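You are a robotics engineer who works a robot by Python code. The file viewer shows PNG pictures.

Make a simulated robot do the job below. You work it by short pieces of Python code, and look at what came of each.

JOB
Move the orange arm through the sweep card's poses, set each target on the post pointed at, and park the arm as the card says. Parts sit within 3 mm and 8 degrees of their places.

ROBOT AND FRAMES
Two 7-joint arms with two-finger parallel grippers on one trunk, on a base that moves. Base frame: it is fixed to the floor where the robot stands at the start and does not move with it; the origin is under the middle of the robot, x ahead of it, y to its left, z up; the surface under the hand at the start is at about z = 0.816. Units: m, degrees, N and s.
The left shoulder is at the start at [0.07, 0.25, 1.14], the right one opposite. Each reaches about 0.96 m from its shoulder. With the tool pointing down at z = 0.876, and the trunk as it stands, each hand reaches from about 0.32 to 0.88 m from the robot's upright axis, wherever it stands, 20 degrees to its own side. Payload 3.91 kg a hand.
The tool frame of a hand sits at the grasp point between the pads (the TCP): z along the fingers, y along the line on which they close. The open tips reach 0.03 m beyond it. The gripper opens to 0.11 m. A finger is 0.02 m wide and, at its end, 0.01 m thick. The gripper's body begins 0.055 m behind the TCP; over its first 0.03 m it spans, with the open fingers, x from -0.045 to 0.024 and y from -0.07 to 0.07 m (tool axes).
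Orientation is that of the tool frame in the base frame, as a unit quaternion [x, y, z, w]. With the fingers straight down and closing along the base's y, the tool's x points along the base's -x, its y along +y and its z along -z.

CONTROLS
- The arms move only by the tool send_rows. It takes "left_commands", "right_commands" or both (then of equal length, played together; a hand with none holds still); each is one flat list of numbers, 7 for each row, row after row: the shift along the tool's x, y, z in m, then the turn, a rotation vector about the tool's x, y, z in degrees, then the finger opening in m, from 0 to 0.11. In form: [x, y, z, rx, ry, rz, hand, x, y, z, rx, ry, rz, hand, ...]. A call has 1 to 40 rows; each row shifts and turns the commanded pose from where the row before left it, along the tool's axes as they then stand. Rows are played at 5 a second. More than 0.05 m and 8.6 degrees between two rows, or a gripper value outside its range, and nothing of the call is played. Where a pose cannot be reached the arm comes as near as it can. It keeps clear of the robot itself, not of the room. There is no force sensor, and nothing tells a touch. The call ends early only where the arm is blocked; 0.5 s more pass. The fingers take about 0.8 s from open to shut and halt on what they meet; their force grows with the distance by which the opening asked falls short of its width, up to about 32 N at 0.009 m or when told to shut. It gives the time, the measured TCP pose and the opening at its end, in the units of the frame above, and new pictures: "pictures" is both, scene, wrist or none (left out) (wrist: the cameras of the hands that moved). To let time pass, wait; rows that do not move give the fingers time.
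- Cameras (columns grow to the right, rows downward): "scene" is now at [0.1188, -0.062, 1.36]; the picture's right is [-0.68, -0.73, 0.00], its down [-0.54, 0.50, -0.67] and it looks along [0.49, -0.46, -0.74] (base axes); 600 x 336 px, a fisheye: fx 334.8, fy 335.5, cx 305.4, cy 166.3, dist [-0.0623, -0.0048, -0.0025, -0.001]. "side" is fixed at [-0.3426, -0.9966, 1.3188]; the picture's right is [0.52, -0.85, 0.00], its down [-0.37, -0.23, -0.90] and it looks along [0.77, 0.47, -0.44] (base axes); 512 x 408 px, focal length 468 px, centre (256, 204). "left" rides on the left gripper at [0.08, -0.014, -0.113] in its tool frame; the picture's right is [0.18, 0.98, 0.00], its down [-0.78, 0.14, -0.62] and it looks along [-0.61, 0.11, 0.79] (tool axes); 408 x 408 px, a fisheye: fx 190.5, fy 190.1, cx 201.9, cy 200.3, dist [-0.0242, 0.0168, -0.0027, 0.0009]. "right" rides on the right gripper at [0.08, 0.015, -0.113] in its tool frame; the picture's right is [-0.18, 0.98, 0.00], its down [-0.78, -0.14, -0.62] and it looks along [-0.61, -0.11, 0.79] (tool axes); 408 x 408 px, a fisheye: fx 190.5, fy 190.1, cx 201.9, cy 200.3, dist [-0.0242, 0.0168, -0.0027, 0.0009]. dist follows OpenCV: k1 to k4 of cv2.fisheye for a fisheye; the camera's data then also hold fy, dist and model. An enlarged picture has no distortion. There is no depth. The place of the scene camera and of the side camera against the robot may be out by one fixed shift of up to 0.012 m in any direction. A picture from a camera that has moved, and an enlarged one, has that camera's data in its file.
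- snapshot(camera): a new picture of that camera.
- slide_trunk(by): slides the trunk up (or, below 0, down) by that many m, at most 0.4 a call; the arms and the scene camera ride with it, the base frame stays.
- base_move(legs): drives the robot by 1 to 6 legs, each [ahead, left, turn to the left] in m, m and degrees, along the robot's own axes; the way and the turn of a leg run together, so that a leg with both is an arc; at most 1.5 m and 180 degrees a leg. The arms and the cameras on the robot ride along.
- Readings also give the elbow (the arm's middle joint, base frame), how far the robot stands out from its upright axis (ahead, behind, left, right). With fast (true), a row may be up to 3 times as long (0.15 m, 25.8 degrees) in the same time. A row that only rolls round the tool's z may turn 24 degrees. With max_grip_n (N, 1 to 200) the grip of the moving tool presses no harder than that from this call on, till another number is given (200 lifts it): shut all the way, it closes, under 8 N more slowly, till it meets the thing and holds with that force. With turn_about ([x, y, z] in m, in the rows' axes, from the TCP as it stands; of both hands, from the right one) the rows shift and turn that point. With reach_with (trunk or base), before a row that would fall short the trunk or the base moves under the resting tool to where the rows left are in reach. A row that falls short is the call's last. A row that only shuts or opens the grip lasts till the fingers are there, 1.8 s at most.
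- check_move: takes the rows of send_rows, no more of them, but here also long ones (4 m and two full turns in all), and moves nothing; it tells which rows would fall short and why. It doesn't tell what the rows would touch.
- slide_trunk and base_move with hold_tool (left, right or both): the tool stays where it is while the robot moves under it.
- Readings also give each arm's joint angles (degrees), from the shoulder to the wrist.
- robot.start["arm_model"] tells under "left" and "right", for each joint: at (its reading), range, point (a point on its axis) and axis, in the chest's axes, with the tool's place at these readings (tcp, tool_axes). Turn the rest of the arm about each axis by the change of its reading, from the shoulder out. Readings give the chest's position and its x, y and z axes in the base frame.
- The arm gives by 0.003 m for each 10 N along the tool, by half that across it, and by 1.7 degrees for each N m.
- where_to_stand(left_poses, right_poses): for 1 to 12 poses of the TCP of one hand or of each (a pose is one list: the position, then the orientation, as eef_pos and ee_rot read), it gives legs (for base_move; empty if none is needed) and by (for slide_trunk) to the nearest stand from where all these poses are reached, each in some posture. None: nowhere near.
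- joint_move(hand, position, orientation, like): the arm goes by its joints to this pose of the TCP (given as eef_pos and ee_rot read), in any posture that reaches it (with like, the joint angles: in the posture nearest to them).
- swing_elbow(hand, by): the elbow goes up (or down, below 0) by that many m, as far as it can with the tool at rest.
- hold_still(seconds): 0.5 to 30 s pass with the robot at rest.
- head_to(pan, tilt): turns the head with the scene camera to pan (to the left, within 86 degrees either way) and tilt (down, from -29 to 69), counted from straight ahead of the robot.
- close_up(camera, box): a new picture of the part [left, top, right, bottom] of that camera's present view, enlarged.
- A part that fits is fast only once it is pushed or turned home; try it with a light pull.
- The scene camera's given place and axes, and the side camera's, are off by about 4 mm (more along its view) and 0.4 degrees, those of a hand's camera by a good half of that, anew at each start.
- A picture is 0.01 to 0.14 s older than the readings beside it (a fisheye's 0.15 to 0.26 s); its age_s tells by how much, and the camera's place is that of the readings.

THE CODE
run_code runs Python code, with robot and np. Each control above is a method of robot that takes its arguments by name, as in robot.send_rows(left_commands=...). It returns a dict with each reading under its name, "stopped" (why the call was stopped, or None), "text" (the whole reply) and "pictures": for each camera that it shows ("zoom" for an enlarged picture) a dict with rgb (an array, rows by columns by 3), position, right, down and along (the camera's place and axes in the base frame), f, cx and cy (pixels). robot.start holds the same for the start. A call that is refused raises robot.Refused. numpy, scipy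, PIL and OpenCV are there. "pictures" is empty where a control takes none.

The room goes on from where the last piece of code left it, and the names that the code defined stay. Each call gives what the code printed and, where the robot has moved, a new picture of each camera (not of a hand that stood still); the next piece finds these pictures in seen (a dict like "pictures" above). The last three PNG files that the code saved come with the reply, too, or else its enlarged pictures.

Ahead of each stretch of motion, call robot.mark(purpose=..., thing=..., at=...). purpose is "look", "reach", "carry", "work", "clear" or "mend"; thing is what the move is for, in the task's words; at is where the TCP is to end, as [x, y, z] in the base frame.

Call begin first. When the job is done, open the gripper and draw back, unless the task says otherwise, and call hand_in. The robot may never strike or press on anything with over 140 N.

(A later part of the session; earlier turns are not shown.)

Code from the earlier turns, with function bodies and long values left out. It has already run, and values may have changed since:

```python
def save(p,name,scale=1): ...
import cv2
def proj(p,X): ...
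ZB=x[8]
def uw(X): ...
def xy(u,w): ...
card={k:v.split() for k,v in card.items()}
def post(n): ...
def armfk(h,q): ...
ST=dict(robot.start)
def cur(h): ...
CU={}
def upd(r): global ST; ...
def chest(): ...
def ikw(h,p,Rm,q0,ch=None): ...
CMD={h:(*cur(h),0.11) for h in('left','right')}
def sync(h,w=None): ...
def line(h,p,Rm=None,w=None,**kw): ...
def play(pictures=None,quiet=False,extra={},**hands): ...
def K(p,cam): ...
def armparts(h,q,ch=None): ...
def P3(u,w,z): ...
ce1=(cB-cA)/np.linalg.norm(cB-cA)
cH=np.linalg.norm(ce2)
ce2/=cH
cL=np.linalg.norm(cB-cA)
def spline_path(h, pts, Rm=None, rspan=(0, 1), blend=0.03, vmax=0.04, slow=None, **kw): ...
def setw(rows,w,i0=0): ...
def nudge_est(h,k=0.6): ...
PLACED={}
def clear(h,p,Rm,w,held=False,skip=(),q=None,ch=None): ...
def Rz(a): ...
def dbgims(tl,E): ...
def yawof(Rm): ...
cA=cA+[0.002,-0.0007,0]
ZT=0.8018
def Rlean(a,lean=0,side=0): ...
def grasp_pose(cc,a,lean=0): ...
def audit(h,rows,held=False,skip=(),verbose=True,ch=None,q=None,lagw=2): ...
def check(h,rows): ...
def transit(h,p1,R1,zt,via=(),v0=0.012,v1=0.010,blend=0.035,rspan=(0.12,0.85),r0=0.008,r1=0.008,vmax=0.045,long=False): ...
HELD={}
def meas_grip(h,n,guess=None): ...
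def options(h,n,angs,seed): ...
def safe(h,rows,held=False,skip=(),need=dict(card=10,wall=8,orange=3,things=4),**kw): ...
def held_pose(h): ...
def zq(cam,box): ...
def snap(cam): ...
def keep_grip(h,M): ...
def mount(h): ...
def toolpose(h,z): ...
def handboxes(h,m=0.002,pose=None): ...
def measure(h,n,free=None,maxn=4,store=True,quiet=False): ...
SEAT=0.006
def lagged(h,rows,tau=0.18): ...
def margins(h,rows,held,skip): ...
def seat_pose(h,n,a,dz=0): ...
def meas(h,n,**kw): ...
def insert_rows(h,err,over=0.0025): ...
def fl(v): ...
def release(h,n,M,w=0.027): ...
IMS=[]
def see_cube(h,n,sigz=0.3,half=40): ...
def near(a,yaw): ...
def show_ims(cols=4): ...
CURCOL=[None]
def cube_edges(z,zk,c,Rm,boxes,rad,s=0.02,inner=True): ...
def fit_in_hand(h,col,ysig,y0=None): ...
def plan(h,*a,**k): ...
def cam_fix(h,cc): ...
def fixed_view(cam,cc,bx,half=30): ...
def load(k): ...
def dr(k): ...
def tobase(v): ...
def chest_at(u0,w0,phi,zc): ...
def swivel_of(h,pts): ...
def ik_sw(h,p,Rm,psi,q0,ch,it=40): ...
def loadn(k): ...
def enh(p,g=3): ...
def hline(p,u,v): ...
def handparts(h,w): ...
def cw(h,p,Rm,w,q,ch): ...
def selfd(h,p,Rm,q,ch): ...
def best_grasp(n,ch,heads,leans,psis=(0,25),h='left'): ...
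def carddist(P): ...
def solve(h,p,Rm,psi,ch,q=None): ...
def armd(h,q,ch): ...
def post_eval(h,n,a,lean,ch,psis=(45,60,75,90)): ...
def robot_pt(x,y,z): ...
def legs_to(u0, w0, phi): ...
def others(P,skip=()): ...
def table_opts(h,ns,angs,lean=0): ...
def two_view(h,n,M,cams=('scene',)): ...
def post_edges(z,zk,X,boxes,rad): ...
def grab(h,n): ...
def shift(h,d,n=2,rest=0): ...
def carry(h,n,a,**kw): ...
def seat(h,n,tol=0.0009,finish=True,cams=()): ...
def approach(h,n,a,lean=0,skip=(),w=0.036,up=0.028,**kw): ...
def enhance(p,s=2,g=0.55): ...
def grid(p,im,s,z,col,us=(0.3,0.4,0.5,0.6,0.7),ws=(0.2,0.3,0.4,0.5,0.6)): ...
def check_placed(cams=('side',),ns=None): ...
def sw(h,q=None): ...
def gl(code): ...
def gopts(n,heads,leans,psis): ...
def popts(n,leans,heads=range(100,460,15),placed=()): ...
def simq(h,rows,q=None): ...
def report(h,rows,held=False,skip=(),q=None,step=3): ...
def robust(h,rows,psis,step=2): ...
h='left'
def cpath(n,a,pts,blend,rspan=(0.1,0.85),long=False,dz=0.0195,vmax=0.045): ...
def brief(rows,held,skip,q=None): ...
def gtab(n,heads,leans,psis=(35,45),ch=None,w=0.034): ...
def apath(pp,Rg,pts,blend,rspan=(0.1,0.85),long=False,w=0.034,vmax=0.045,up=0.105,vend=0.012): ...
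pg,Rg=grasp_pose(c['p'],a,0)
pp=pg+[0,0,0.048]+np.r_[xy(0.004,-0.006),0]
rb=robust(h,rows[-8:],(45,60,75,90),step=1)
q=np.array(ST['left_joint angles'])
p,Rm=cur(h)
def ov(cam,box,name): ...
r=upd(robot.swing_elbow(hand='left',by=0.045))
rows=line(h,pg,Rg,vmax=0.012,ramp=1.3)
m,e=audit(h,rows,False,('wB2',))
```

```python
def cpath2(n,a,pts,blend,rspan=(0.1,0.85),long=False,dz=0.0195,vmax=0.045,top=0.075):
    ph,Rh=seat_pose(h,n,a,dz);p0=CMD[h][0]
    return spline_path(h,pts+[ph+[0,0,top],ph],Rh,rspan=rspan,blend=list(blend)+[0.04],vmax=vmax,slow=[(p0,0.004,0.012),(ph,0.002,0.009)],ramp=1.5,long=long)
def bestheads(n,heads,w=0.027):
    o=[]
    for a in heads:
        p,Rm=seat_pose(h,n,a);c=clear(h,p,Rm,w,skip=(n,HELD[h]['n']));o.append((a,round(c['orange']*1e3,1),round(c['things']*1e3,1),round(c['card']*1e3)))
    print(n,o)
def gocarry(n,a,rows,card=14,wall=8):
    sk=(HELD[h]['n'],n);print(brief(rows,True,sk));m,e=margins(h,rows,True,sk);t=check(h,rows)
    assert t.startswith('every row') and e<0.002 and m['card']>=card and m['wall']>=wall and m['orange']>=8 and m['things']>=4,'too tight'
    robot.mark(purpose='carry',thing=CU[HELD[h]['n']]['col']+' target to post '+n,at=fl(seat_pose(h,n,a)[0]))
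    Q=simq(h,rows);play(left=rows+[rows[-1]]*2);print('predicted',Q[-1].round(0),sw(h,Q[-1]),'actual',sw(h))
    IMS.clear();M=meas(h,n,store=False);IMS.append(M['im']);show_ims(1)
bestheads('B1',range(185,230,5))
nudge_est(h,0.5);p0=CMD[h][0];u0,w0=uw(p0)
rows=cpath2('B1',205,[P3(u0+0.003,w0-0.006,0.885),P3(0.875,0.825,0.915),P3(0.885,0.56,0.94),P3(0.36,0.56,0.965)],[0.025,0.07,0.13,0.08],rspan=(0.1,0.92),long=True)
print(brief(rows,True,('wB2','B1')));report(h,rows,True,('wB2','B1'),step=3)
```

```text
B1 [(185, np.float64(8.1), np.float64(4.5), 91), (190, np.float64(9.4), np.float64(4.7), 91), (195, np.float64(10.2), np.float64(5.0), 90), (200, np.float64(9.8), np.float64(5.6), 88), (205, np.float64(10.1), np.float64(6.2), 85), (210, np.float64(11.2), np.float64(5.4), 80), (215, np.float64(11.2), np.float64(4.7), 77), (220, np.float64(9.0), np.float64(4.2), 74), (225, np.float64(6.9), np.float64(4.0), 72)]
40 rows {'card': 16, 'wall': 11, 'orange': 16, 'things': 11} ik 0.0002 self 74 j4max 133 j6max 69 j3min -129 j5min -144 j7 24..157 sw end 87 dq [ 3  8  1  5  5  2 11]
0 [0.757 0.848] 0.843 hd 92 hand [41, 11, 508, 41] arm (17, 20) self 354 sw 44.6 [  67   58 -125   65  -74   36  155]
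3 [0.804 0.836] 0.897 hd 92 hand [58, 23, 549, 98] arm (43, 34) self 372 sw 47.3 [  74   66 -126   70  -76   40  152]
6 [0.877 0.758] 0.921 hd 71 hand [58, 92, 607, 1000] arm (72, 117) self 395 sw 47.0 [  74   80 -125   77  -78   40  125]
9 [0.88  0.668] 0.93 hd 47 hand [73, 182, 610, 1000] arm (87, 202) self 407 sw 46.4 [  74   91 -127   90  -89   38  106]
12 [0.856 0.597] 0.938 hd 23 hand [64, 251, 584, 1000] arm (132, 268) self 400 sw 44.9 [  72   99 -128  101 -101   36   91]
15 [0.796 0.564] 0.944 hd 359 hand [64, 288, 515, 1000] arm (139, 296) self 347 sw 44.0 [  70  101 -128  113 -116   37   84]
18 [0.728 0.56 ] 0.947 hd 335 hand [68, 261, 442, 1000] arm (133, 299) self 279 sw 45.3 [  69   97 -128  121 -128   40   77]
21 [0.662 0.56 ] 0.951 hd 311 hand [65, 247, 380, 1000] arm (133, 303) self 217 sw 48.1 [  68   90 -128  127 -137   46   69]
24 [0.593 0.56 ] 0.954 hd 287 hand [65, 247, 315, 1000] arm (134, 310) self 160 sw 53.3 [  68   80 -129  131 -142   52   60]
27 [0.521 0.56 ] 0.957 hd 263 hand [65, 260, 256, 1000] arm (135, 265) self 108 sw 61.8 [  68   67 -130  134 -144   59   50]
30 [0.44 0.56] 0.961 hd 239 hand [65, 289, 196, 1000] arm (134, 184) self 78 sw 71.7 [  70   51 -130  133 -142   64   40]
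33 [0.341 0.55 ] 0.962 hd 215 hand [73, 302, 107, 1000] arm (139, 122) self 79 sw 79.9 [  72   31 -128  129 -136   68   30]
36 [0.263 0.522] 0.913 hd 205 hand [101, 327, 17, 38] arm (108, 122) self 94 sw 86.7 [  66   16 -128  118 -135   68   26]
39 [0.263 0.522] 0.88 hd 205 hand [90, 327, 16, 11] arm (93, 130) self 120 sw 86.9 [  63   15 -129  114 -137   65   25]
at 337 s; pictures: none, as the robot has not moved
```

```python
gocarry('B1',205,rows)
```

```text
40 rows {'card': 16, 'wall': 11, 'orange': 16, 'things': 11} ik 0.0002 self 74 j4max 133 j6max 69 j3min -129 j5min -144 j7 24..157 sw end 87 dq [ 3  8  1  5  5  2 11]
every row is in reach
left 42 rows; t 346.8 pos [ 0.5342 -0.2333  0.8798] err mm [-0.5  2.2 -0.1] rot err [-0.01 -0.01 -0.04] w 0.0189 q [  58.   19. -123.  114. -139.   70.   20.]
predicted [  63.   15. -129.  114. -137.   65.   25.] 86.9 actual 94.3
  B1 posts 5 d [-0.2  0.4 -0.4  0.9 -0.7  1.7] fit [  0.52 140.     0.96] slip [ 0.3 -0.1 -0. ] ERR [-0.86 -0.19 20.33] tilt [-0.  -0.3]
at 347 s; pictures: scene, left, side, a.png
```

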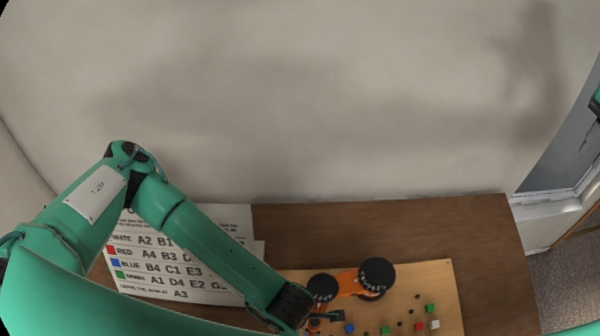

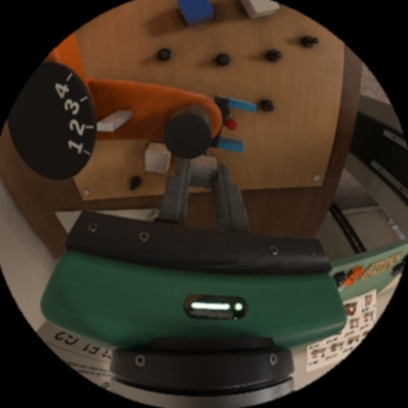

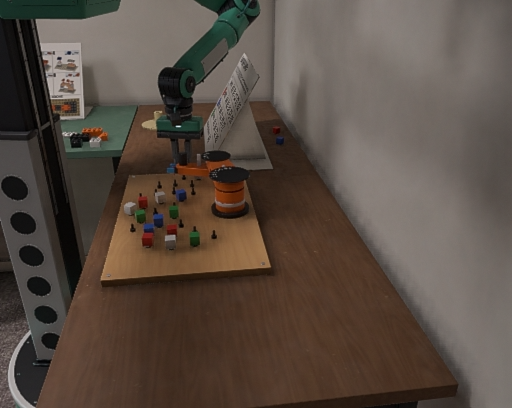

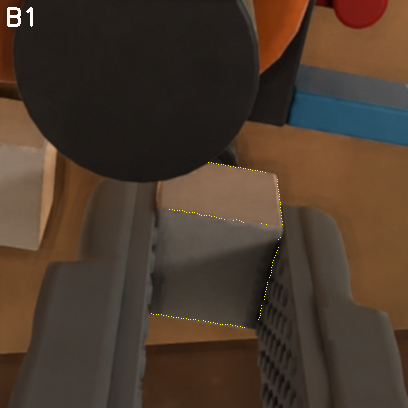

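```python
def meas2(n):
    H=HELD[h]
    try: M=meas(h,n,store=False)
    except Exception as ex:
        print('  cube fit failed',repr(ex));return None
    if M['fit'][1]<70 or M['fit'][2]<0.8:
        c_=M['tcp']+M['Rt']@H['c'];R_=M['Rt']@H['R'];M['err']=c_-R_[:,2]*0.01-np.r_[post(n),ZB+SEAT];M['R']=R_;print('   by the stored grip: ERR',(M['err']*1e3).round(2))
    return M
def seat2(n,tol=0.0008):
    assert n in card[CU[HELD[h]['n']]['col']] and n not in PLACED
    CURCOL[0]=CU[HELD[h]['n']]['col'];M=meas(h,n,store=True)
    for k in range(5):
        if k: M=meas2(n)
        assert M['np']>=2 and np.linalg.norm(M['err'][:2])<0.008,'poor measurement'
        e=np.linalg.norm(M['err'][:2]);z=M['err'][2]
        if (k>0 and e<tol and z<0.017) or e<0.0005: break
        assert k<4,'does not settle'
        dz=(0.0145-z if k==0 else max(min(0.0140-z,0),-0.001)) if z>0.0128 else 0.0015
        play(**{h:shift(h,np.r_[-M['err'][:2]*(1 if k==0 else 0.85),dz],2,2)},quiet=True)
    IMS.append(M['im']);er=M['err']*[0.6,0.6,1];p,Rm,w=CMD[h];p1=p-np.r_[er[:2],0];z0=cur(h)[0][2]
    zs=([er[2]-0.0155] if er[2]>0.017 else [])+[max(er[2]-0.012,0.001),er[2]-0.009,er[2]-0.0055,er[2]-0.0015,er[2]+0.0025,er[2]+0.0025,er[2]+0.0025]
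    play(**{h:[(p1-[0,0,zz],Rm,w) for zz in zs]},quiet=True)
    print('  went down',round((z0-cur(h)[0][2])*1e3,1),'of',round(er[2]*1e3,1),'mm')
    M2=meas2(n)
    if M2: IMS.append(M2['im'])
    return M2 or M
IMS.clear();M=seat2('B1');show_ims(2)
```

```text
B1 posts 5 d [-0.2  0.4 -0.4  0.8 -0.7  1.6] fit [  0.52 142.     0.97] slip [ 0.3 -0.1 -0. ] ERR [-0.86 -0.19 20.33] tilt [-0.  -0.3]
  B1 posts 5 d [-0.7 -0.9 -0.8  1.1  0.3  0.1] fit [  0.42 114.     0.94] slip [-0.1 -0.  -0. ] ERR [ 0.39 -0.25 14.03] tilt [ 0.  -0.2]
  went down 12.8 of 14.0 mm
  B1 posts 5 d [-1.2 -0.6 -1.2  0.8 -0.9  1. ] fit [ 0.25 78.    0.87] slip [-0.4  0.  -0. ] ERR [-0.22 -0.48  0.25] tilt [ 0.  -0.2]
at 349 s; pictures: scene, left, side, a.png
```

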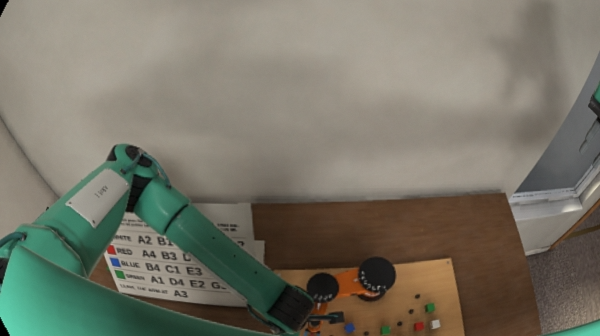

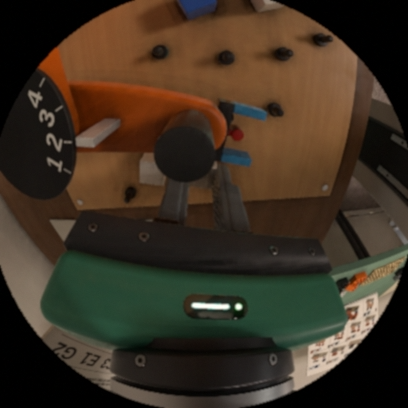

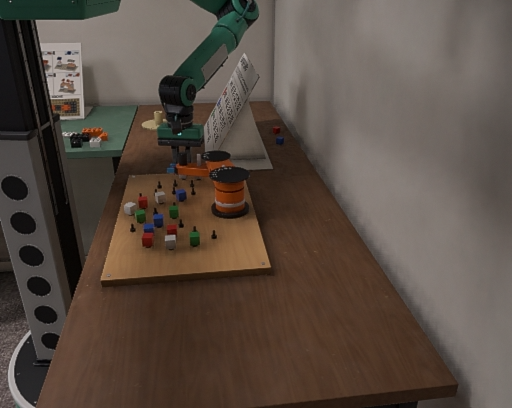

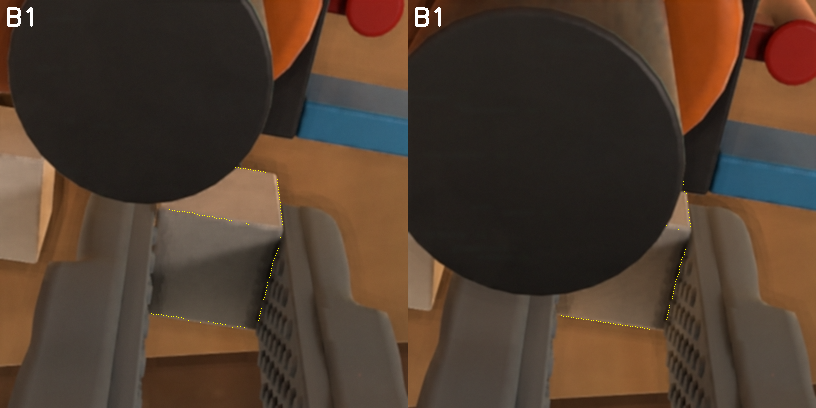

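```python
release(h,'B1',M)
c=CU['rB'];a=near(160,c['yaw']);pg,Rg=grasp_pose(c['p'],a,0);c.update(a=a,lean=0)
for hz,dw in[(0.032,-0.003),(0.036,-0.002)]:
    pp=pg+[0,0,hz]+np.r_[xy(0.002,dw),0]
    rows=apath(pp,Rg,[P3(0.36,0.56,0.97),P3(0.895,0.555,0.94),P3(0.90,0.848,0.875)],[0.08,0.13,0.07],rspan=(0.15,0.75),vend=0.014)
    print(brief(rows,False,('rB','B1')))
    print(robust(h,rows[-10:],(35,45,60,75),step=1))
report(h,rows,False,('rB','B1'),step=2)
```

```text
31 rows {'card': 32, 'wall': 16, 'orange': 11, 'things': 8} ik 0.0002 self 66 j4max 134 j6max 74 j3min -146 j5min -145 j7 -162..21 sw end 36 dq [ 4 10  5  9 10  4 17]
{35: ([37, 22], 6), 45: ([33, 15], 11), 60: ([23, 15], 11), 75: ([12, 16], 11)}
31 rows {'card': 32, 'wall': 15, 'orange': 11, 'things': 8} ik 0.0002 self 66 j4max 134 j6max 74 j3min -146 j5min -145 j7 -161..21 sw end 37 dq [ 4 10  5  9 10  4 17]
{35: ([39, 22], 6), 45: ([35, 14], 11), 60: ([25, 14], 11), 75: ([15, 15], 11)}
0 [0.264 0.52 ] 0.864 hd 205 hand [86, 329, 14, 8] arm (74, 148) self 129 sw 93.6 [  57   18 -124  112 -140   68   20]
2 [0.264 0.52 ] 0.897 hd 205 hand [96, 329, 17, 25] arm (85, 139) self 102 sw 93.6 [  60   19 -123  117 -138   71   21]
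4 [0.283 0.528] 0.963 hd 205 hand [104, 321, 53, 1000] arm (123, 123) self 67 sw 91.1 [  66   23 -121  127 -133   75   22]
6 [0.368 0.555] 0.968 hd 204 hand [66, 294, 127, 1000] arm (140, 139) self 78 sw 80.1 [  71   37 -126  132 -137   69   14]
8 [0.457 0.559] 0.965 hd 200 hand [62, 290, 211, 1000] arm (137, 185) self 77 sw 66.3 [  75   52 -135  135 -142   62    1]
10 [0.546 0.558] 0.96 hd 194 hand [62, 291, 278, 1000] arm (138, 259) self 124 sw 51.6 [  82   68 -145  134 -145   53  -17]
12 [0.635 0.557] 0.955 hd 187 hand [62, 293, 350, 1000] arm (137, 308) self 180 sw 48.6 [  85   86 -146  130 -140   48  -48]
14 [0.724 0.557] 0.95 hd 180 hand [63, 296, 430, 1000] arm (137, 302) self 247 sw 50.4 [  87  100 -143  122 -128   44  -82]
16 [0.813 0.561] 0.943 hd 173 hand [67, 294, 512, 1000] arm (152, 300) self 329 sw 49.0 [  83  105 -137  111 -114   40 -110]
18 [0.881 0.612] 0.928 hd 167 hand [73, 247, 580, 1000] arm (124, 257) self 400 sw 46.2 [  83   98 -137   96  -96   37 -133]
20 [0.897 0.697] 0.909 hd 162 hand [65, 165, 597, 60] arm (91, 179) self 401 sw 40.5 [  83   84 -140   81  -78   34 -146]
22 [0.899 0.784] 0.889 hd 160 hand [51, 80, 605, 65] arm (86, 86) self 379 sw 35.7 [  75   71 -136   65  -59   35 -159]
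24 [0.849 0.846] 0.875 hd 160 hand [43, 18, 568, 87] arm (65, 26) self 361 sw 36.0 [  73   61 -135   58  -56   37 -156]
26 [0.76  0.847] 0.874 hd 160 hand [39, 17, 485, 108] arm (39, 21) self 355 sw 35.6 [  81   57 -143   70  -66   32 -137]
28 [0.703 0.846] 0.874 hd 160 hand [36, 18, 432, 100] arm (42, 16) self 348 sw 36.0 [  84   53 -146   76  -72   30 -125]
30 [0.682 0.846] 0.874 hd 160 hand [37, 18, 413, 80] arm (43, 15) self 346 sw 36.7 [  84   52 -146   77  -75   30 -120]
at 350 s; pictures: scene, left, side
```

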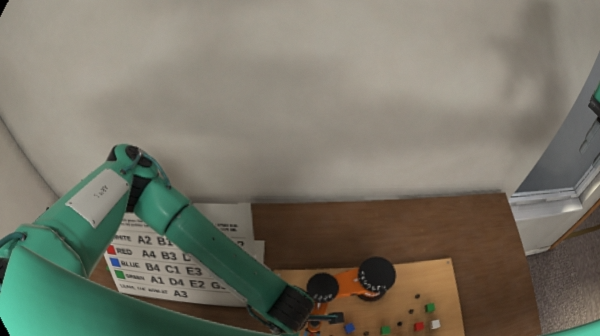

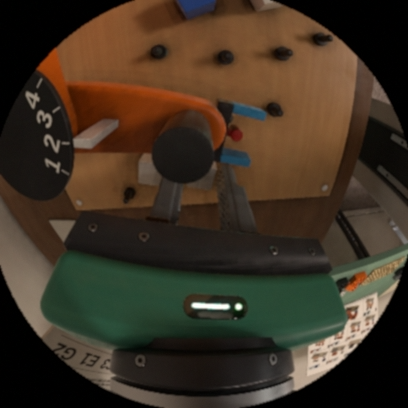

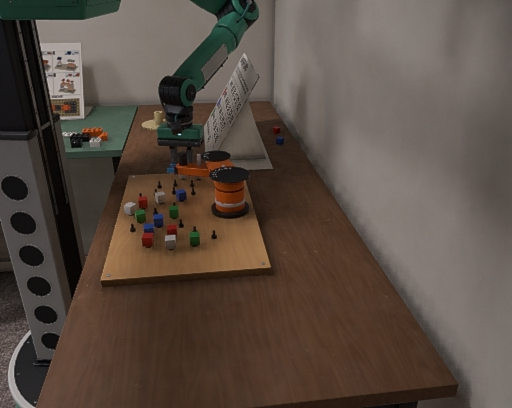

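```python
def apath(pp,Rg,pts,blend,rspan=(0.1,0.85),long=False,w=0.034,vmax=0.045,up=0.105,vend=0.014,slow=()):
    p0=CMD[h][0]
    r=spline_path(h,[p0+[0,0,up]]+pts+[pp],Rg,rspan=rspan,blend=[0.035]+list(blend),vmax=vmax,slow=[(p0,0.012,0.012),(pp,0.01,vend)]+list(slow),ramp=1.5,long=long)
    i0=next(i for i,x in enumerate(r) if np.linalg.norm(x[0]-p0)>0.12);return setw(r,w,i0)
def goreach(n,rows,last,thing,card=20,wall=12,things=5):
    sk=(n,last);print(brief(rows,False,sk));m,e=margins(h,rows,False,sk);t=check(h,rows)
    assert t.startswith('every row') and e<0.002 and m['card']>=card and m['wall']>=wall and m['orange']>=5 and m['things']>=things,'too tight'
    c=CU[n];pg,Rg=grasp_pose(c['p'],c['a'],c['lean']);robot.mark(purpose='reach',thing=thing,at=fl(pg))
    Q=simq(h,rows);play(left=rows+[rows[-1]]*2);print('predicted',Q[-1].round(0),sw(h,Q[-1]),'actual',sw(h),'arm card/wall',armd(h,np.array(ST['left_joint angles']),chest()))
    IMS.clear();CURCOL[0]=c['col'];f,z=see_cube(h,n);show_ims(1)
    pg,Rg=grasp_pose(np.r_[f[0][:2],ZT+0.01],near(c['a'],yawof(f[1])),c['lean']);audit(h,line(h,pg,Rg,vmax=0.012,ramp=1.3),False,(n,))
pp=pg+[0,0,0.034]+np.r_[xy(0.002,-0.004),0]
rows=apath(pp,Rg,[P3(0.36,0.56,0.97),P3(0.895,0.555,0.94),P3(0.90,0.844,0.875)],[0.08,0.13,0.07],rspan=(0.2,0.8),slow=[(P3(0.76,0.845,0.875),0.08,0.03)])
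goreach('rB',rows,'B1','red target behind the card')
ov('side',[205,10,315,150],'b.png')
```

```text
32 rows {'card': 31, 'wall': 17, 'orange': 11, 'things': 8} ik 0.0002 self 67 j4max 134 j6max 74 j3min -146 j5min -145 j7 -160..22 sw end 37 dq [ 5  9  5  9 10  4 17]
every row is in reach
left 34 rows; t 357.8 pos [ 1.0629 -0.2186  0.8721] err mm [ 0.1 -0.1  0.3] rot err [ 0.23 -0.04 -0.02] w 0.0343 q [  69.   60. -118.   78.  -93.   42. -117.]
predicted [  84.   52. -146.   77.  -76.   30. -120.] 36.6 actual 55.6 arm card/wall (31, 17)
  rB seen d mm [-1.6 -1.   0.2] yaw 70.0 was 70.1 [  0.19 152.     1.  ]
audit 4 rows; min mm (row): {'card': (15, 3), 'wall': (13, 3), 'orange': (404, 3), 'things': (71, 3)} ik 0.0001 q end [  64.   56. -118.   71.  -90.   39. -119.]
at 358 s; pictures: scene, left, side, a.png, b.png
```

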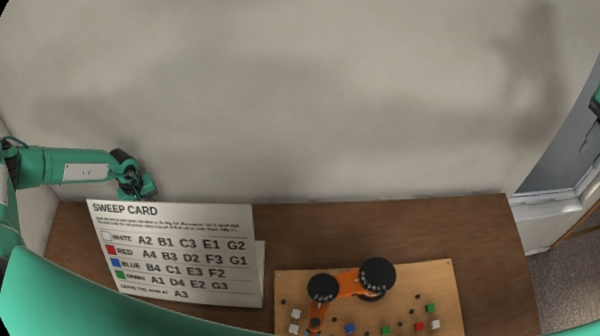

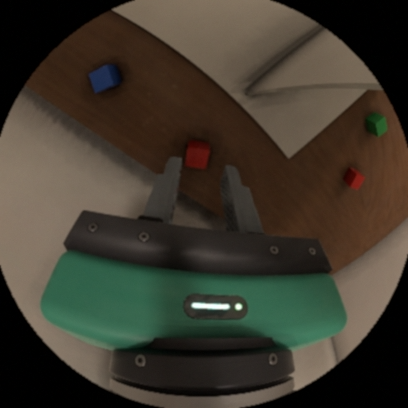

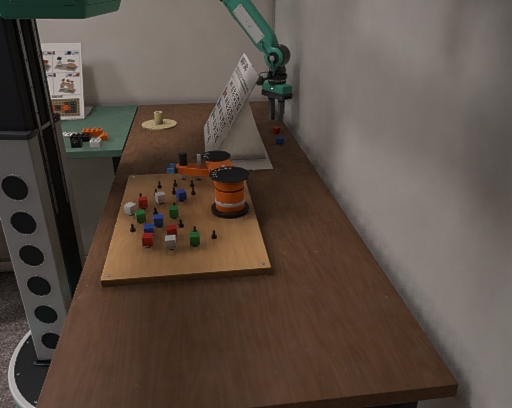

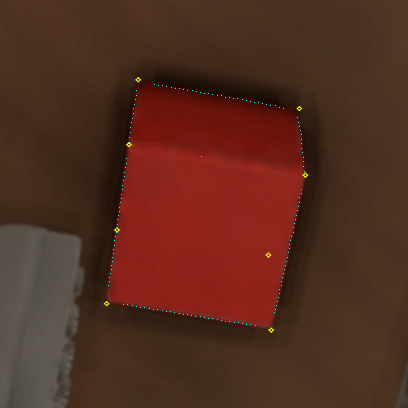

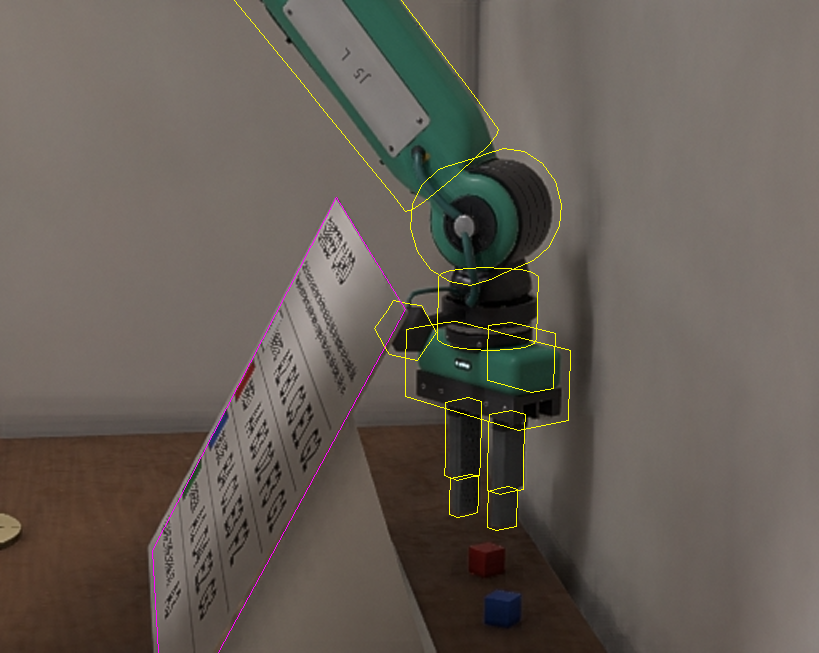

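```python
IMS.clear();CURCOL[0]='blue';f,z=see_cube(h,'bB',half=28);print(uw(f[0]));fb=f
grab(h,'rB');print(HELD[h]['c'],sw(h),armd(h,np.array(ST['left_joint angles']),chest()));show_ims(3)
bestheads('A4',range(176,206,3));bestheads('B3',range(180,230,5))
nudge_est(h,0.5);p0=CMD[h][0];u0,w0=uw(p0)
def cpath2(n,a,pts,blend,rspan=(0.1,0.85),long=False,dz=0.0195,vmax=0.045,top=0.075,slow=()):
    ph,Rh=seat_pose(h,n,a,dz);p0=CMD[h][0]
    return spline_path(h,pts+[ph+[0,0,top],ph],Rh,rspan=rspan,blend=list(blend)+[0.04],vmax=vmax,slow=[(p0,0.004,0.012),(ph,0.002,0.009)]+list(slow),ramp=1.5,long=long)
rows=cpath2('A4',190,[P3(u0+0.003,w0-0.004,0.875),P3(0.90,0.844,0.878),P3(0.895,0.56,0.94),P3(0.36,0.56,0.97)],[0.025,0.07,0.13,0.08],rspan=(0.2,0.8),top=0.09,slow=[(P3(0.76,0.845,0.875),0.06,0.03)])
print(brief(rows,True,('rB','A4')));report(h,rows,True,('rB','A4'),step=3)
```

```text
bB seen d mm [-0.7 -1.6  0.2] yaw 2.9 was 3.3 [  0.2 195.    1. ]
[0.5616 0.8387]
  rB seen d mm [-1.6 -1.   0.2] yaw 70.0 was 70.1 [  0.2 153.    1. ]
left 6 rows; t 360.0 pos [ 1.0632 -0.2238  0.8389] err mm [1.  0.  1.1] rot err [ 0.36  0.05 -0.24] w 0.0195 q [  64.   56. -117.   72.  -90.   40. -120.]
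  in hand mm [ 0.63 -0.13 26.49] [  0.58 152.     0.95]
[ 0.0006 -0.0001  0.0265] 54.0 (16, 13)
A4 [(176, np.float64(1.4), np.float64(20.6), 149), (179, np.float64(2.5), np.float64(20.2), 150), (182, np.float64(3.6), np.float64(19.9), 151), (185, np.float64(4.8), np.float64(19.7), 152), (188, np.float64(6.0), np.float64(19.7), 153), (191, np.float64(6.6), np.float64(19.9), 154), (194, np.float64(5.4), np.float64(19.6), 154), (197, np.float64(4.2), np.float64(18.8), 153), (200, np.float64(3.1), np.float64(18.1), 152), (203, np.float64(2.2), np.float64(17.5), 151)]
B3 [(180, np.float64(5.5), np.float64(12.1), 170), (185, np.float64(7.4), np.float64(12.6), 170), (190, np.float64(9.5), np.float64(13.2), 168), (195, np.float64(11.5), np.float64(13.9), 166), (200, np.float64(9.7), np.float64(14.9), 165), (205, np.float64(8.8), np.float64(15.6), 164), (210, np.float64(8.8), np.float64(15.8), 164), (215, np.float64(9.4), np.float64(16.5), 162), (220, np.float64(8.4), np.float64(17.5), 158), (225, np.float64(7.3), np.float64(17.5), 154)]
35 rows {'card': 16, 'wall': 12, 'orange': 5, 'things': 20} ik 0.0002 self 79 j4max 134 j6max 85 j3min -121 j5min -142 j7 -156..-3 sw end 109 dq [ 2  8  2  9 10  5 14]
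0 [0.679 0.847] 0.844 hd 160 hand [30, 16, 405, 78] arm (18, 13) self 350 sw 54.2 [  65   56 -117   72  -91   40 -119]
3 [0.73  0.844] 0.876 hd 160 hand [34, 20, 457, 133] arm (30, 19) self 364 sw 54.2 [  67   62 -117   74  -88   42 -126]
6 [0.818 0.844] 0.877 hd 160 hand [35, 20, 540, 88] arm (46, 28) self 369 sw 51.2 [  63   65 -113   63  -77   43 -144]
9 [0.899 0.775] 0.893 hd 161 hand [52, 88, 604, 57] arm (89, 99) self 388 sw 46.5 [  60   75 -113   67  -73   40 -153]
12 [0.892 0.646] 0.922 hd 165 hand [64, 214, 592, 1000] arm (105, 225) self 407 sw 42.4 [  61   92 -117   90  -88   34 -138]
15 [0.802 0.563] 0.944 hd 171 hand [67, 293, 505, 1000] arm (141, 296) self 320 sw 40.9 [  59  100 -118  112 -115   34 -104]
18 [0.671 0.56 ] 0.953 hd 178 hand [66, 293, 385, 1000] arm (133, 301) self 206 sw 47.9 [  61   91 -121  126 -135   45  -67]
21 [0.538 0.56 ] 0.96 hd 184 hand [66, 290, 274, 1000] arm (136, 301) self 118 sw 63.8 [  60   72 -120  134 -143   60  -36]
24 [0.406 0.56 ] 0.967 hd 188 hand [67, 289, 163, 1000] arm (136, 202) self 82 sw 87.6 [  58   50 -113  133 -139   74  -15]
27 [0.274 0.554] 0.97 hd 190 hand [99, 295, 50, 1000] arm (88, 154) self 96 sw 102.6 [  56   28 -107  124 -133   83   -5]
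30 [0.166 0.546] 0.937 hd 190 hand [173, 303, 11, 1000] arm (57, 159) self 116 sw 109.0 [  53   11 -105  108 -131   83   -5]
33 [0.165 0.546] 0.884 hd 190 hand [160, 303, 8, 21] arm (56, 174) self 144 sw 109.2 [  50   11 -108  101 -135   78   -7]
34 [0.165 0.546] 0.88 hd 190 hand [159, 303, 8, 20] arm (57, 175) self 147 sw 109.2 [  49   11 -108  101 -135   77   -7]
at 360 s; pictures: scene, left, side, a.png
```

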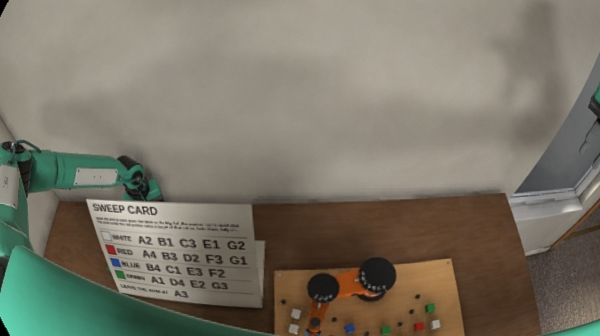

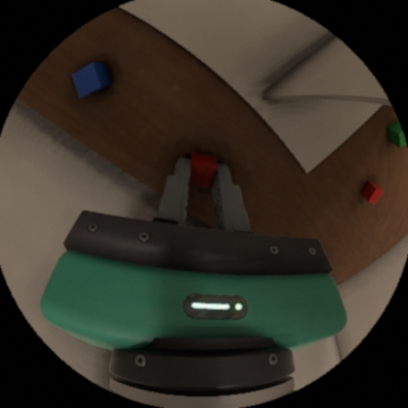

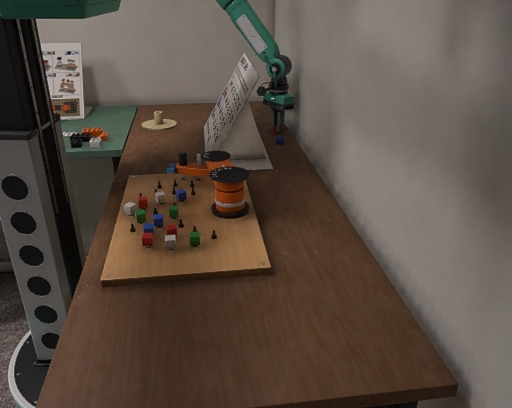

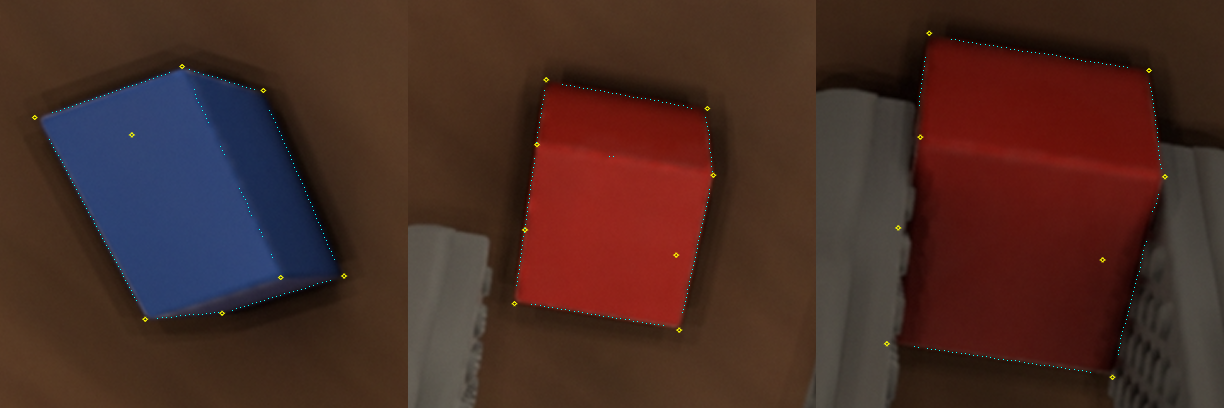

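```python
CU['bB'].update(p=np.r_[fb[0][:2],ZT+0.01],yaw=yawof(fb[1]))
def cpath3(n,a,pts,blend,off,rspan=(0.2,0.8),long=False,dz=0.0195,top=0.095,slow=()):
    ph,Rh=seat_pose(h,n,a,dz);p0=CMD[h][0];o=np.r_[xy(*off),0]
    return spline_path(h,pts+[ph+o+[0,0,top],ph+o*0.8+[0,0,0.02],ph],Rh,rspan=rspan,blend=list(blend)+[0.035,0.012],vmax=0.045,slow=[(p0,0.004,0.012),(ph,0.004,0.009)]+list(slow),ramp=1.5,long=long)
pts=[P3(u0+0.003,w0-0.004,0.875),P3(0.90,0.844,0.878),P3(0.895,0.56,0.94),P3(0.36,0.56,0.975)];best=None
for off in[(-0.008,-0.002),(-0.012,-0.004),(-0.012,-0.008),(-0.016,-0.008)]:
    r=cpath3('A4',190,pts,[0.025,0.07,0.13,0.08],off,slow=[(P3(0.76,0.845,0.875),0.06,0.03)]);m,e=margins(h,r,True,('rB','A4'));print(off,len(r),m)
    if best is None or m['orange']>best[0]: best=(m['orange'],r)
rows=best[1];rb=robust(h,rows[-10:],(90,105,120,135));print(rb)
assert min(rb[120][0])>25
gocarry('A4',190,rows)
```

```text
(-0.008, -0.002) 35 {'card': 16, 'wall': 12, 'orange': 8, 'things': 19}
(-0.012, -0.004) 35 {'card': 16, 'wall': 12, 'orange': 8, 'things': 19}
(-0.012, -0.008) 36 {'card': 16, 'wall': 12, 'orange': 8, 'things': 18}
(-0.016, -0.008) 36 {'card': 16, 'wall': 12, 'orange': 8, 'things': 17}
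{90: ([83, 114], 6), 105: ([56, 141], 6), 120: ([56, 188], 6), 135: ([67, 251], 6)}
35 rows {'card': 16, 'wall': 12, 'orange': 8, 'things': 19} ik 0.0002 self 77 j4max 135 j6max 85 j3min -121 j5min -142 j7 -156..-3 sw end 109 dq [ 2  8  2  9 10  5 14]
every row is in reach
left 37 rows; t 367.4 pos [ 0.4741 -0.3183  0.881 ] err mm [-0.1 -2.   1.1] rot err [-0.03  0.14 -0.13] w 0.0195 q [  49.   11. -108.  102. -135.   77.   -7.]
predicted [  50.   11. -108.  101. -135.   77.   -7.] 109.1 actual 109.6
  A4 posts 7 d [ 0.2 -0.7  0.1  0.6 -0.1  0.8] fit [  0.18 121.     0.98] slip [ 0.3  0.1 -0. ] ERR [-0.61 -2.06 20.23] tilt [0.3 0.1]
at 367 s; pictures: scene, left, side, a.png
```

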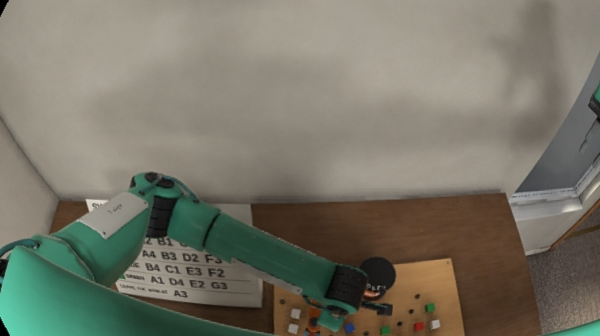

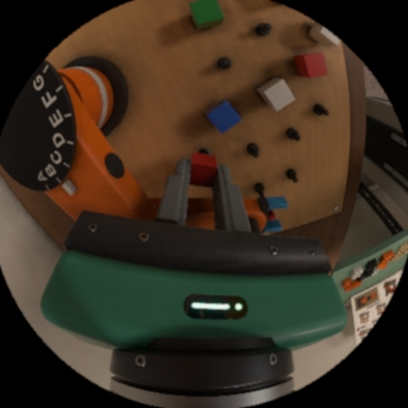

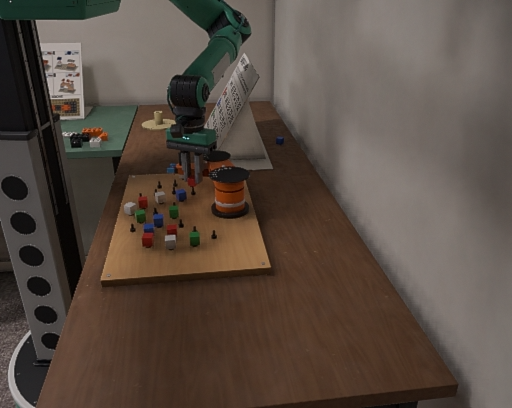

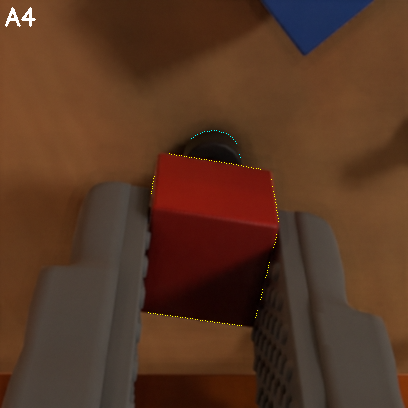

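```python
IMS.clear();M=seat(h,'A4',cams=('side',));show_ims(2);print(PLACED['A4'],ST['left_width'],sw(h))
```

```text
A4 posts 7 d [ 0.2 -0.7  0.1  0.6 -0.1  0.7] fit [  0.18 122.     0.98] slip [ 0.3  0.1 -0. ] ERR [-0.6  -2.05 20.22] tilt [0.3 0.1]
  side posts 7 0.13 [-0.1 -0.3 -0.4 -0.2  0.1  0.1]
  two views: ERR [-0.61 -1.84 19.8 ] in hand [ 0.62  0.02 26.93] [  0.28 221.     1.  ] [147, 74]
  A4 posts 6 d [ 0.1  1.1 -1.3  0.4  0.3  0.5] fit [  0.17 130.     1.  ] slip [ 0.3  0.1 -0. ] ERR [-0.36 -0.24 14.88] tilt [0.2 0. ]
  side posts 7 0.13 [-0.1 -0.3 -0.3 -0.2  0.1 -0. ]
  two views: ERR [-0.41 -0.09 14.55] in hand [ 0.68 -0.04 26.85] [  0.34 222.     0.97] [147, 75]
  A4 posts 6 d [-0.1  0.9 -0.4  0.9  1.1 -0.2] fit [  0.22 157.     1.  ] slip [ 0.3  0.1 -0. ] ERR [-0.47  0.16 -0.07] tilt [0.  0.2]
{'col': 'red', 'yaw': np.float64(9.828496152146187), 'err': array([-0.0005,  0.0002, -0.0001])} 0.0267 109.7
at 371 s; pictures: scene, left, side, a.png
```

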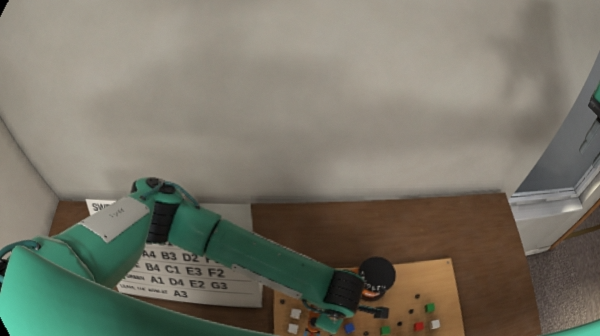

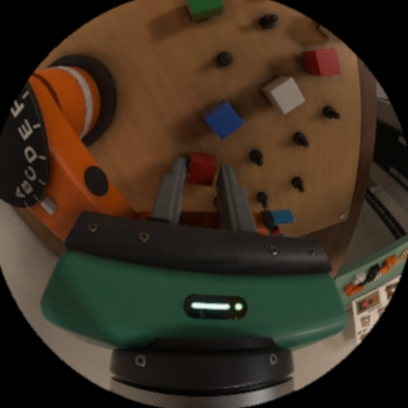

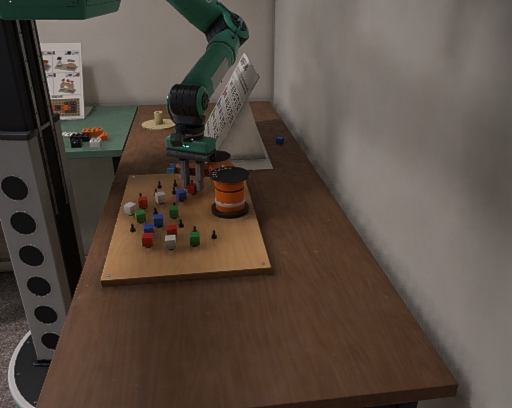

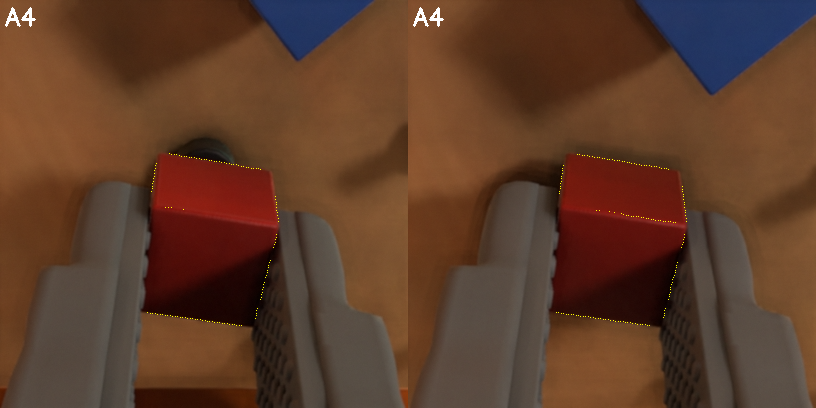

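```python
if 'ikw0' not in globals(): ikw0=ikw
def ikw(h,p,Rm,q0,ch=None):
    q,e,el=ikw0(h,p,Rm,q0,ch)
    if h=='left' and q[2]<-119:      # the robot eases joint 3 away from its limit
        c,Rc=ch or chest();tgt=max(q[2]+0.35*(-119-q[2]),-128 if q0[2]>-130 else q[2])
        for k in range(4):
            pp_,RR,pts,axs=armfk(h,q);J=np.r_[np.cross(axs,pp_-pts).T,axs.T];nv=np.linalg.svd(J)[2][-1]
            if abs(nv[2])<0.2 or abs(tgt-q[2])<0.3: break
            q,e,el=ikw0(h,p,Rm,q+nv*np.clip((tgt-q[2])/nv[2],-8,8),ch)
    return q,e,el
c=CU['bB'];a=near(183,c['yaw']);pg,Rg=grasp_pose(c['p'],a,2);c.update(a=a,lean=2)
pp=pg+[0,0,0.04]+np.r_[xy(0,-0.003),0];wv=uw(pp)[1];print(uw(pp))
RT={}
RT['near']=apath(pp,Rg,[P3(0.25,wv-0.005,1.04),P3(0.45,wv,1.0)],[0.12,0.08],rspan=(0.1,0.6),up=0.12,slow=[(pp,0.12,0.028)])
RT['top']=apath(pp,Rg,[P3(0.36,0.68,1.14),P3(0.55,wv,1.13)],[0.12,0.06],rspan=(0.1,0.6),up=0.12,slow=[(pp,0.12,0.028)])
RT['far']=apath(pp,Rg,[P3(0.36,0.56,0.975),P3(0.895,0.555,0.94),P3(0.90,wv,0.88)],[0.08,0.13,0.07],rspan=(0.2,0.8),up=0.12,slow=[(pp,0.15,0.03)])
for k,r in RT.items():
    print(k,brief(r,False,('bB','A4')));print('   ',robust(h,r[-10:],(60,75,90),step=2))
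report(h,RT['near'],False,('bB','A4'),step=2)
```

```text
[0.5609 0.8351]
near 23 rows {'card': 21, 'wall': 17, 'orange': 4, 'things': 19} ik 0.0001 self 110 j4max 112 j6max 85 j3min -108 j5min -135 j7 -74..-4 sw end 74 dq [3 5 2 5 4 4 7]
    {60: ([31, 28], 6), 75: ([21, 28], 6), 90: ([7, 27], 6)}
top 26 rows {'card': 22, 'wall': 17, 'orange': 4, 'things': 19} ik 0.0001 self 108 j4max 130 j6max 88 j3min -108 j5min -135 j7 -74..-4 sw end 74 dq [3 6 2 5 3 5 8]
    {60: ([31, 28], 6), 75: ([21, 28], 6), 90: ([7, 27], 6)}
far 37 rows {'card': 21, 'wall': 17, 'orange': 4, 'things': 19} ik 0.0002 self 77 j4max 135 j6max 86 j3min -119 j5min -142 j7 -129..-3 sw end 63 dq [ 3  8  2  8 10  5 12]
    {60: ([21, 28], 6), 75: ([11, 28], 6), 90: ([-1, 28], 6)}
0 [0.168 0.545] 0.865 hd 190 hand [153, 303, 4, 19] arm (57, 181) self 155 sw 109.6 [  48   11 -108   99 -136   76   -8]
2 [0.168 0.545] 0.896 hd 190 hand [161, 303, 6, 32] arm (56, 172) self 135 sw 109.5 [  50   11 -107  104 -134   79   -7]
4 [0.169 0.549] 0.965 hd 190 hand [176, 300, 28, 1000] arm (62, 152) self 111 sw 108.9 [  55   12 -103  112 -129   86   -4]
6 [0.191 0.624] 0.996 hd 188 hand [131, 226, 59, 1000] arm (98, 131) self 179 sw 102.7 [  61   18  -99  111 -122   84  -14]
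8 [0.214 0.706] 1.014 hd 186 hand [77, 145, 87, 1000] arm (113, 121) self 235 sw 97.7 [  66   23  -97  106 -117   82  -27]
10 [0.25  0.784] 1.028 hd 184 hand [37, 68, 156, 1000] arm (125, 90) self 270 sw 94.1 [  69   27  -95   99 -112   80  -40]
12 [0.322 0.829] 1.025 hd 183 hand [28, 23, 221, 1000] arm (118, 41) self 290 sw 90.6 [  70   36  -95   98 -110   78  -51]
14 [0.407 0.834] 1.006 hd 183 hand [27, 18, 272, 1000] arm (101, 33) self 301 sw 86.8 [  68   46  -96  100 -111   73  -58]
16 [0.475 0.835] 0.968 hd 183 hand [26, 17, 281, 1000] arm (70, 30) self 314 sw 82.3 [  65   52  -97   98 -112   67  -64]
18 [0.514 0.835] 0.929 hd 183 hand [36, 17, 283, 1000] arm (46, 29) self 321 sw 78.9 [  62   54  -98   94 -113   62  -69]
20 [0.547 0.835] 0.893 hd 183 hand [36, 17, 291, 268] arm (32, 28) self 328 sw 75.4 [  59   54  -99   89 -113   57  -73]
22 [0.561 0.835] 0.878 hd 183 hand [31, 17, 297, 255] arm (22, 28) self 332 sw 73.9 [  58   54 -100   87 -112   55  -75]
at 371 s; pictures: none, as the robot has not moved
```

```python
pp=pg+[0,0,0.052]+np.r_[xy(-0.004,-0.003),0];wv=uw(pp)[1];p0=CMD[h][0];xo=CMD[h][1][:,0]*0.006
rows=spline_path(h,[p0+xo+[0,0,0.03],p0+xo+[0,0,0.12],P3(0.24,wv-0.002,1.04),P3(0.45,wv,1.0),pp],Rg,rspan=(0.12,0.55),blend=[0.015,0.035,0.11,0.08],vmax=0.042,slow=[(p0,0.012,0.012),(pp,0.01,0.014),(pp,0.2,0.03)],ramp=1.5)
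rows=setw(rows,0.034,5);rb=robust(h,rows[-14:],(60,75,90,100),step=1);print(rb)
assert min(rb[90][0])>=12
m,e=margins(h,rows,False,('bB','A4'));print(m)
import copy
def goreach(n,rows,last,thing,card=20,wall=12,things=5,org=5):
    sk=(n,last);print(brief(rows,False,sk));m,e=margins(h,rows,False,sk);t=check(h,rows)
    assert t.startswith('every row') and e<0.002 and m['card']>=card and m['wall']>=wall and m['orange']>=org and m['things']>=things,'too tight'
    c=CU[n];pg,Rg=grasp_pose(c['p'],c['a'],c['lean']);robot.mark(purpose='reach',thing=thing,at=fl(pg))
    Q=simq(h,rows);play(left=rows+[rows[-1]]*2);print('predicted',Q[-1].round(0),sw(h,Q[-1]),'actual',sw(h),'arm card/wall',armd(h,np.array(ST['left_joint angles']),chest()))
    IMS.clear();CURCOL[0]=c['col'];f,z=see_cube(h,n);show_ims(1)
    pg,Rg=grasp_pose(np.r_[f[0][:2],ZT+0.01],near(c['a'],yawof(f[1])),c['lean']);audit(h,line(h,pg,Rg,vmax=0.012,ramp=1.3),False,(n,))
goreach('bB',rows,'A4','blue target behind the card',org=4)
ov('side',[205,10,315,155],'b.png')
q=np.array(ST['left_joint angles']);p,Rm=cur(h)
for psi in(75,65,58,52):
    qq=solve(h,p,Rm,psi,chest(),q)
    if qq is not None: print(psi,'elbow z',round((chest()[1]@armfk(h,qq)[2][3]+chest()[0])[2],3),qq.round(0),'at grasp',armd(h,ikw(h,pg,Rg,qq)[0],chest()))
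print(ST['left_elbow'])
```

```text
{60: ([31, 28], 15), 75: ([29, 28], 15), 90: ([16, 27], 15), 100: ([6, 27], 15)}
{'card': 26, 'wall': 17, 'orange': 5, 'things': 18}
24 rows {'card': 26, 'wall': 17, 'orange': 5, 'things': 18} ik 0.0001 self 109 j4max 112 j6max 86 j3min -108 j5min -135 j7 -74..-4 sw end 75 dq [3 5 2 4 4 4 6]
every row is in reach
left 26 rows; t 377.1 pos [ 0.96   -0.2917  0.8891] err mm [-0.7 -0.7 -0.7] rot err [-0.05  0.17 -0.18] w 0.0333 q [  58.   55.  -98.   89. -113.   56.  -74.]
predicted [  59.   55.  -99.   88. -112.   56.  -74.] 74.9 actual 75.4 arm card/wall (30, 29)
  bB seen d mm [1.4 1.2 0.3] yaw 2.5 was 2.9 [  0.3 142.    1. ]
audit 6 rows; min mm (row): {'card': (0, 5), 'wall': (15, 5), 'orange': (290, 5), 'things': (249, 5)} ik 0.0002 q end [  54.   51.  -99.   80. -113.   51.  -77.]
75 elbow z 1.294 [  58.   55.  -99.   88. -112.   56.  -74.] at grasp (1, 25)
65 elbow z 1.327 [  69.   53. -115.   88. -107.   49.  -71.] at grasp (11, 25)
58 elbow z 1.349 [  75.   51. -125.   88. -104.   44.  -69.] at grasp (16, 25)
52 elbow z 1.366 [  80.   48. -133.   88. -101.   40.  -68.] at grasp (20, 25)
[0.996, 0.0131, 1.2959]
at 377 s; pictures: scene, left, side, a.png, b.png
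```

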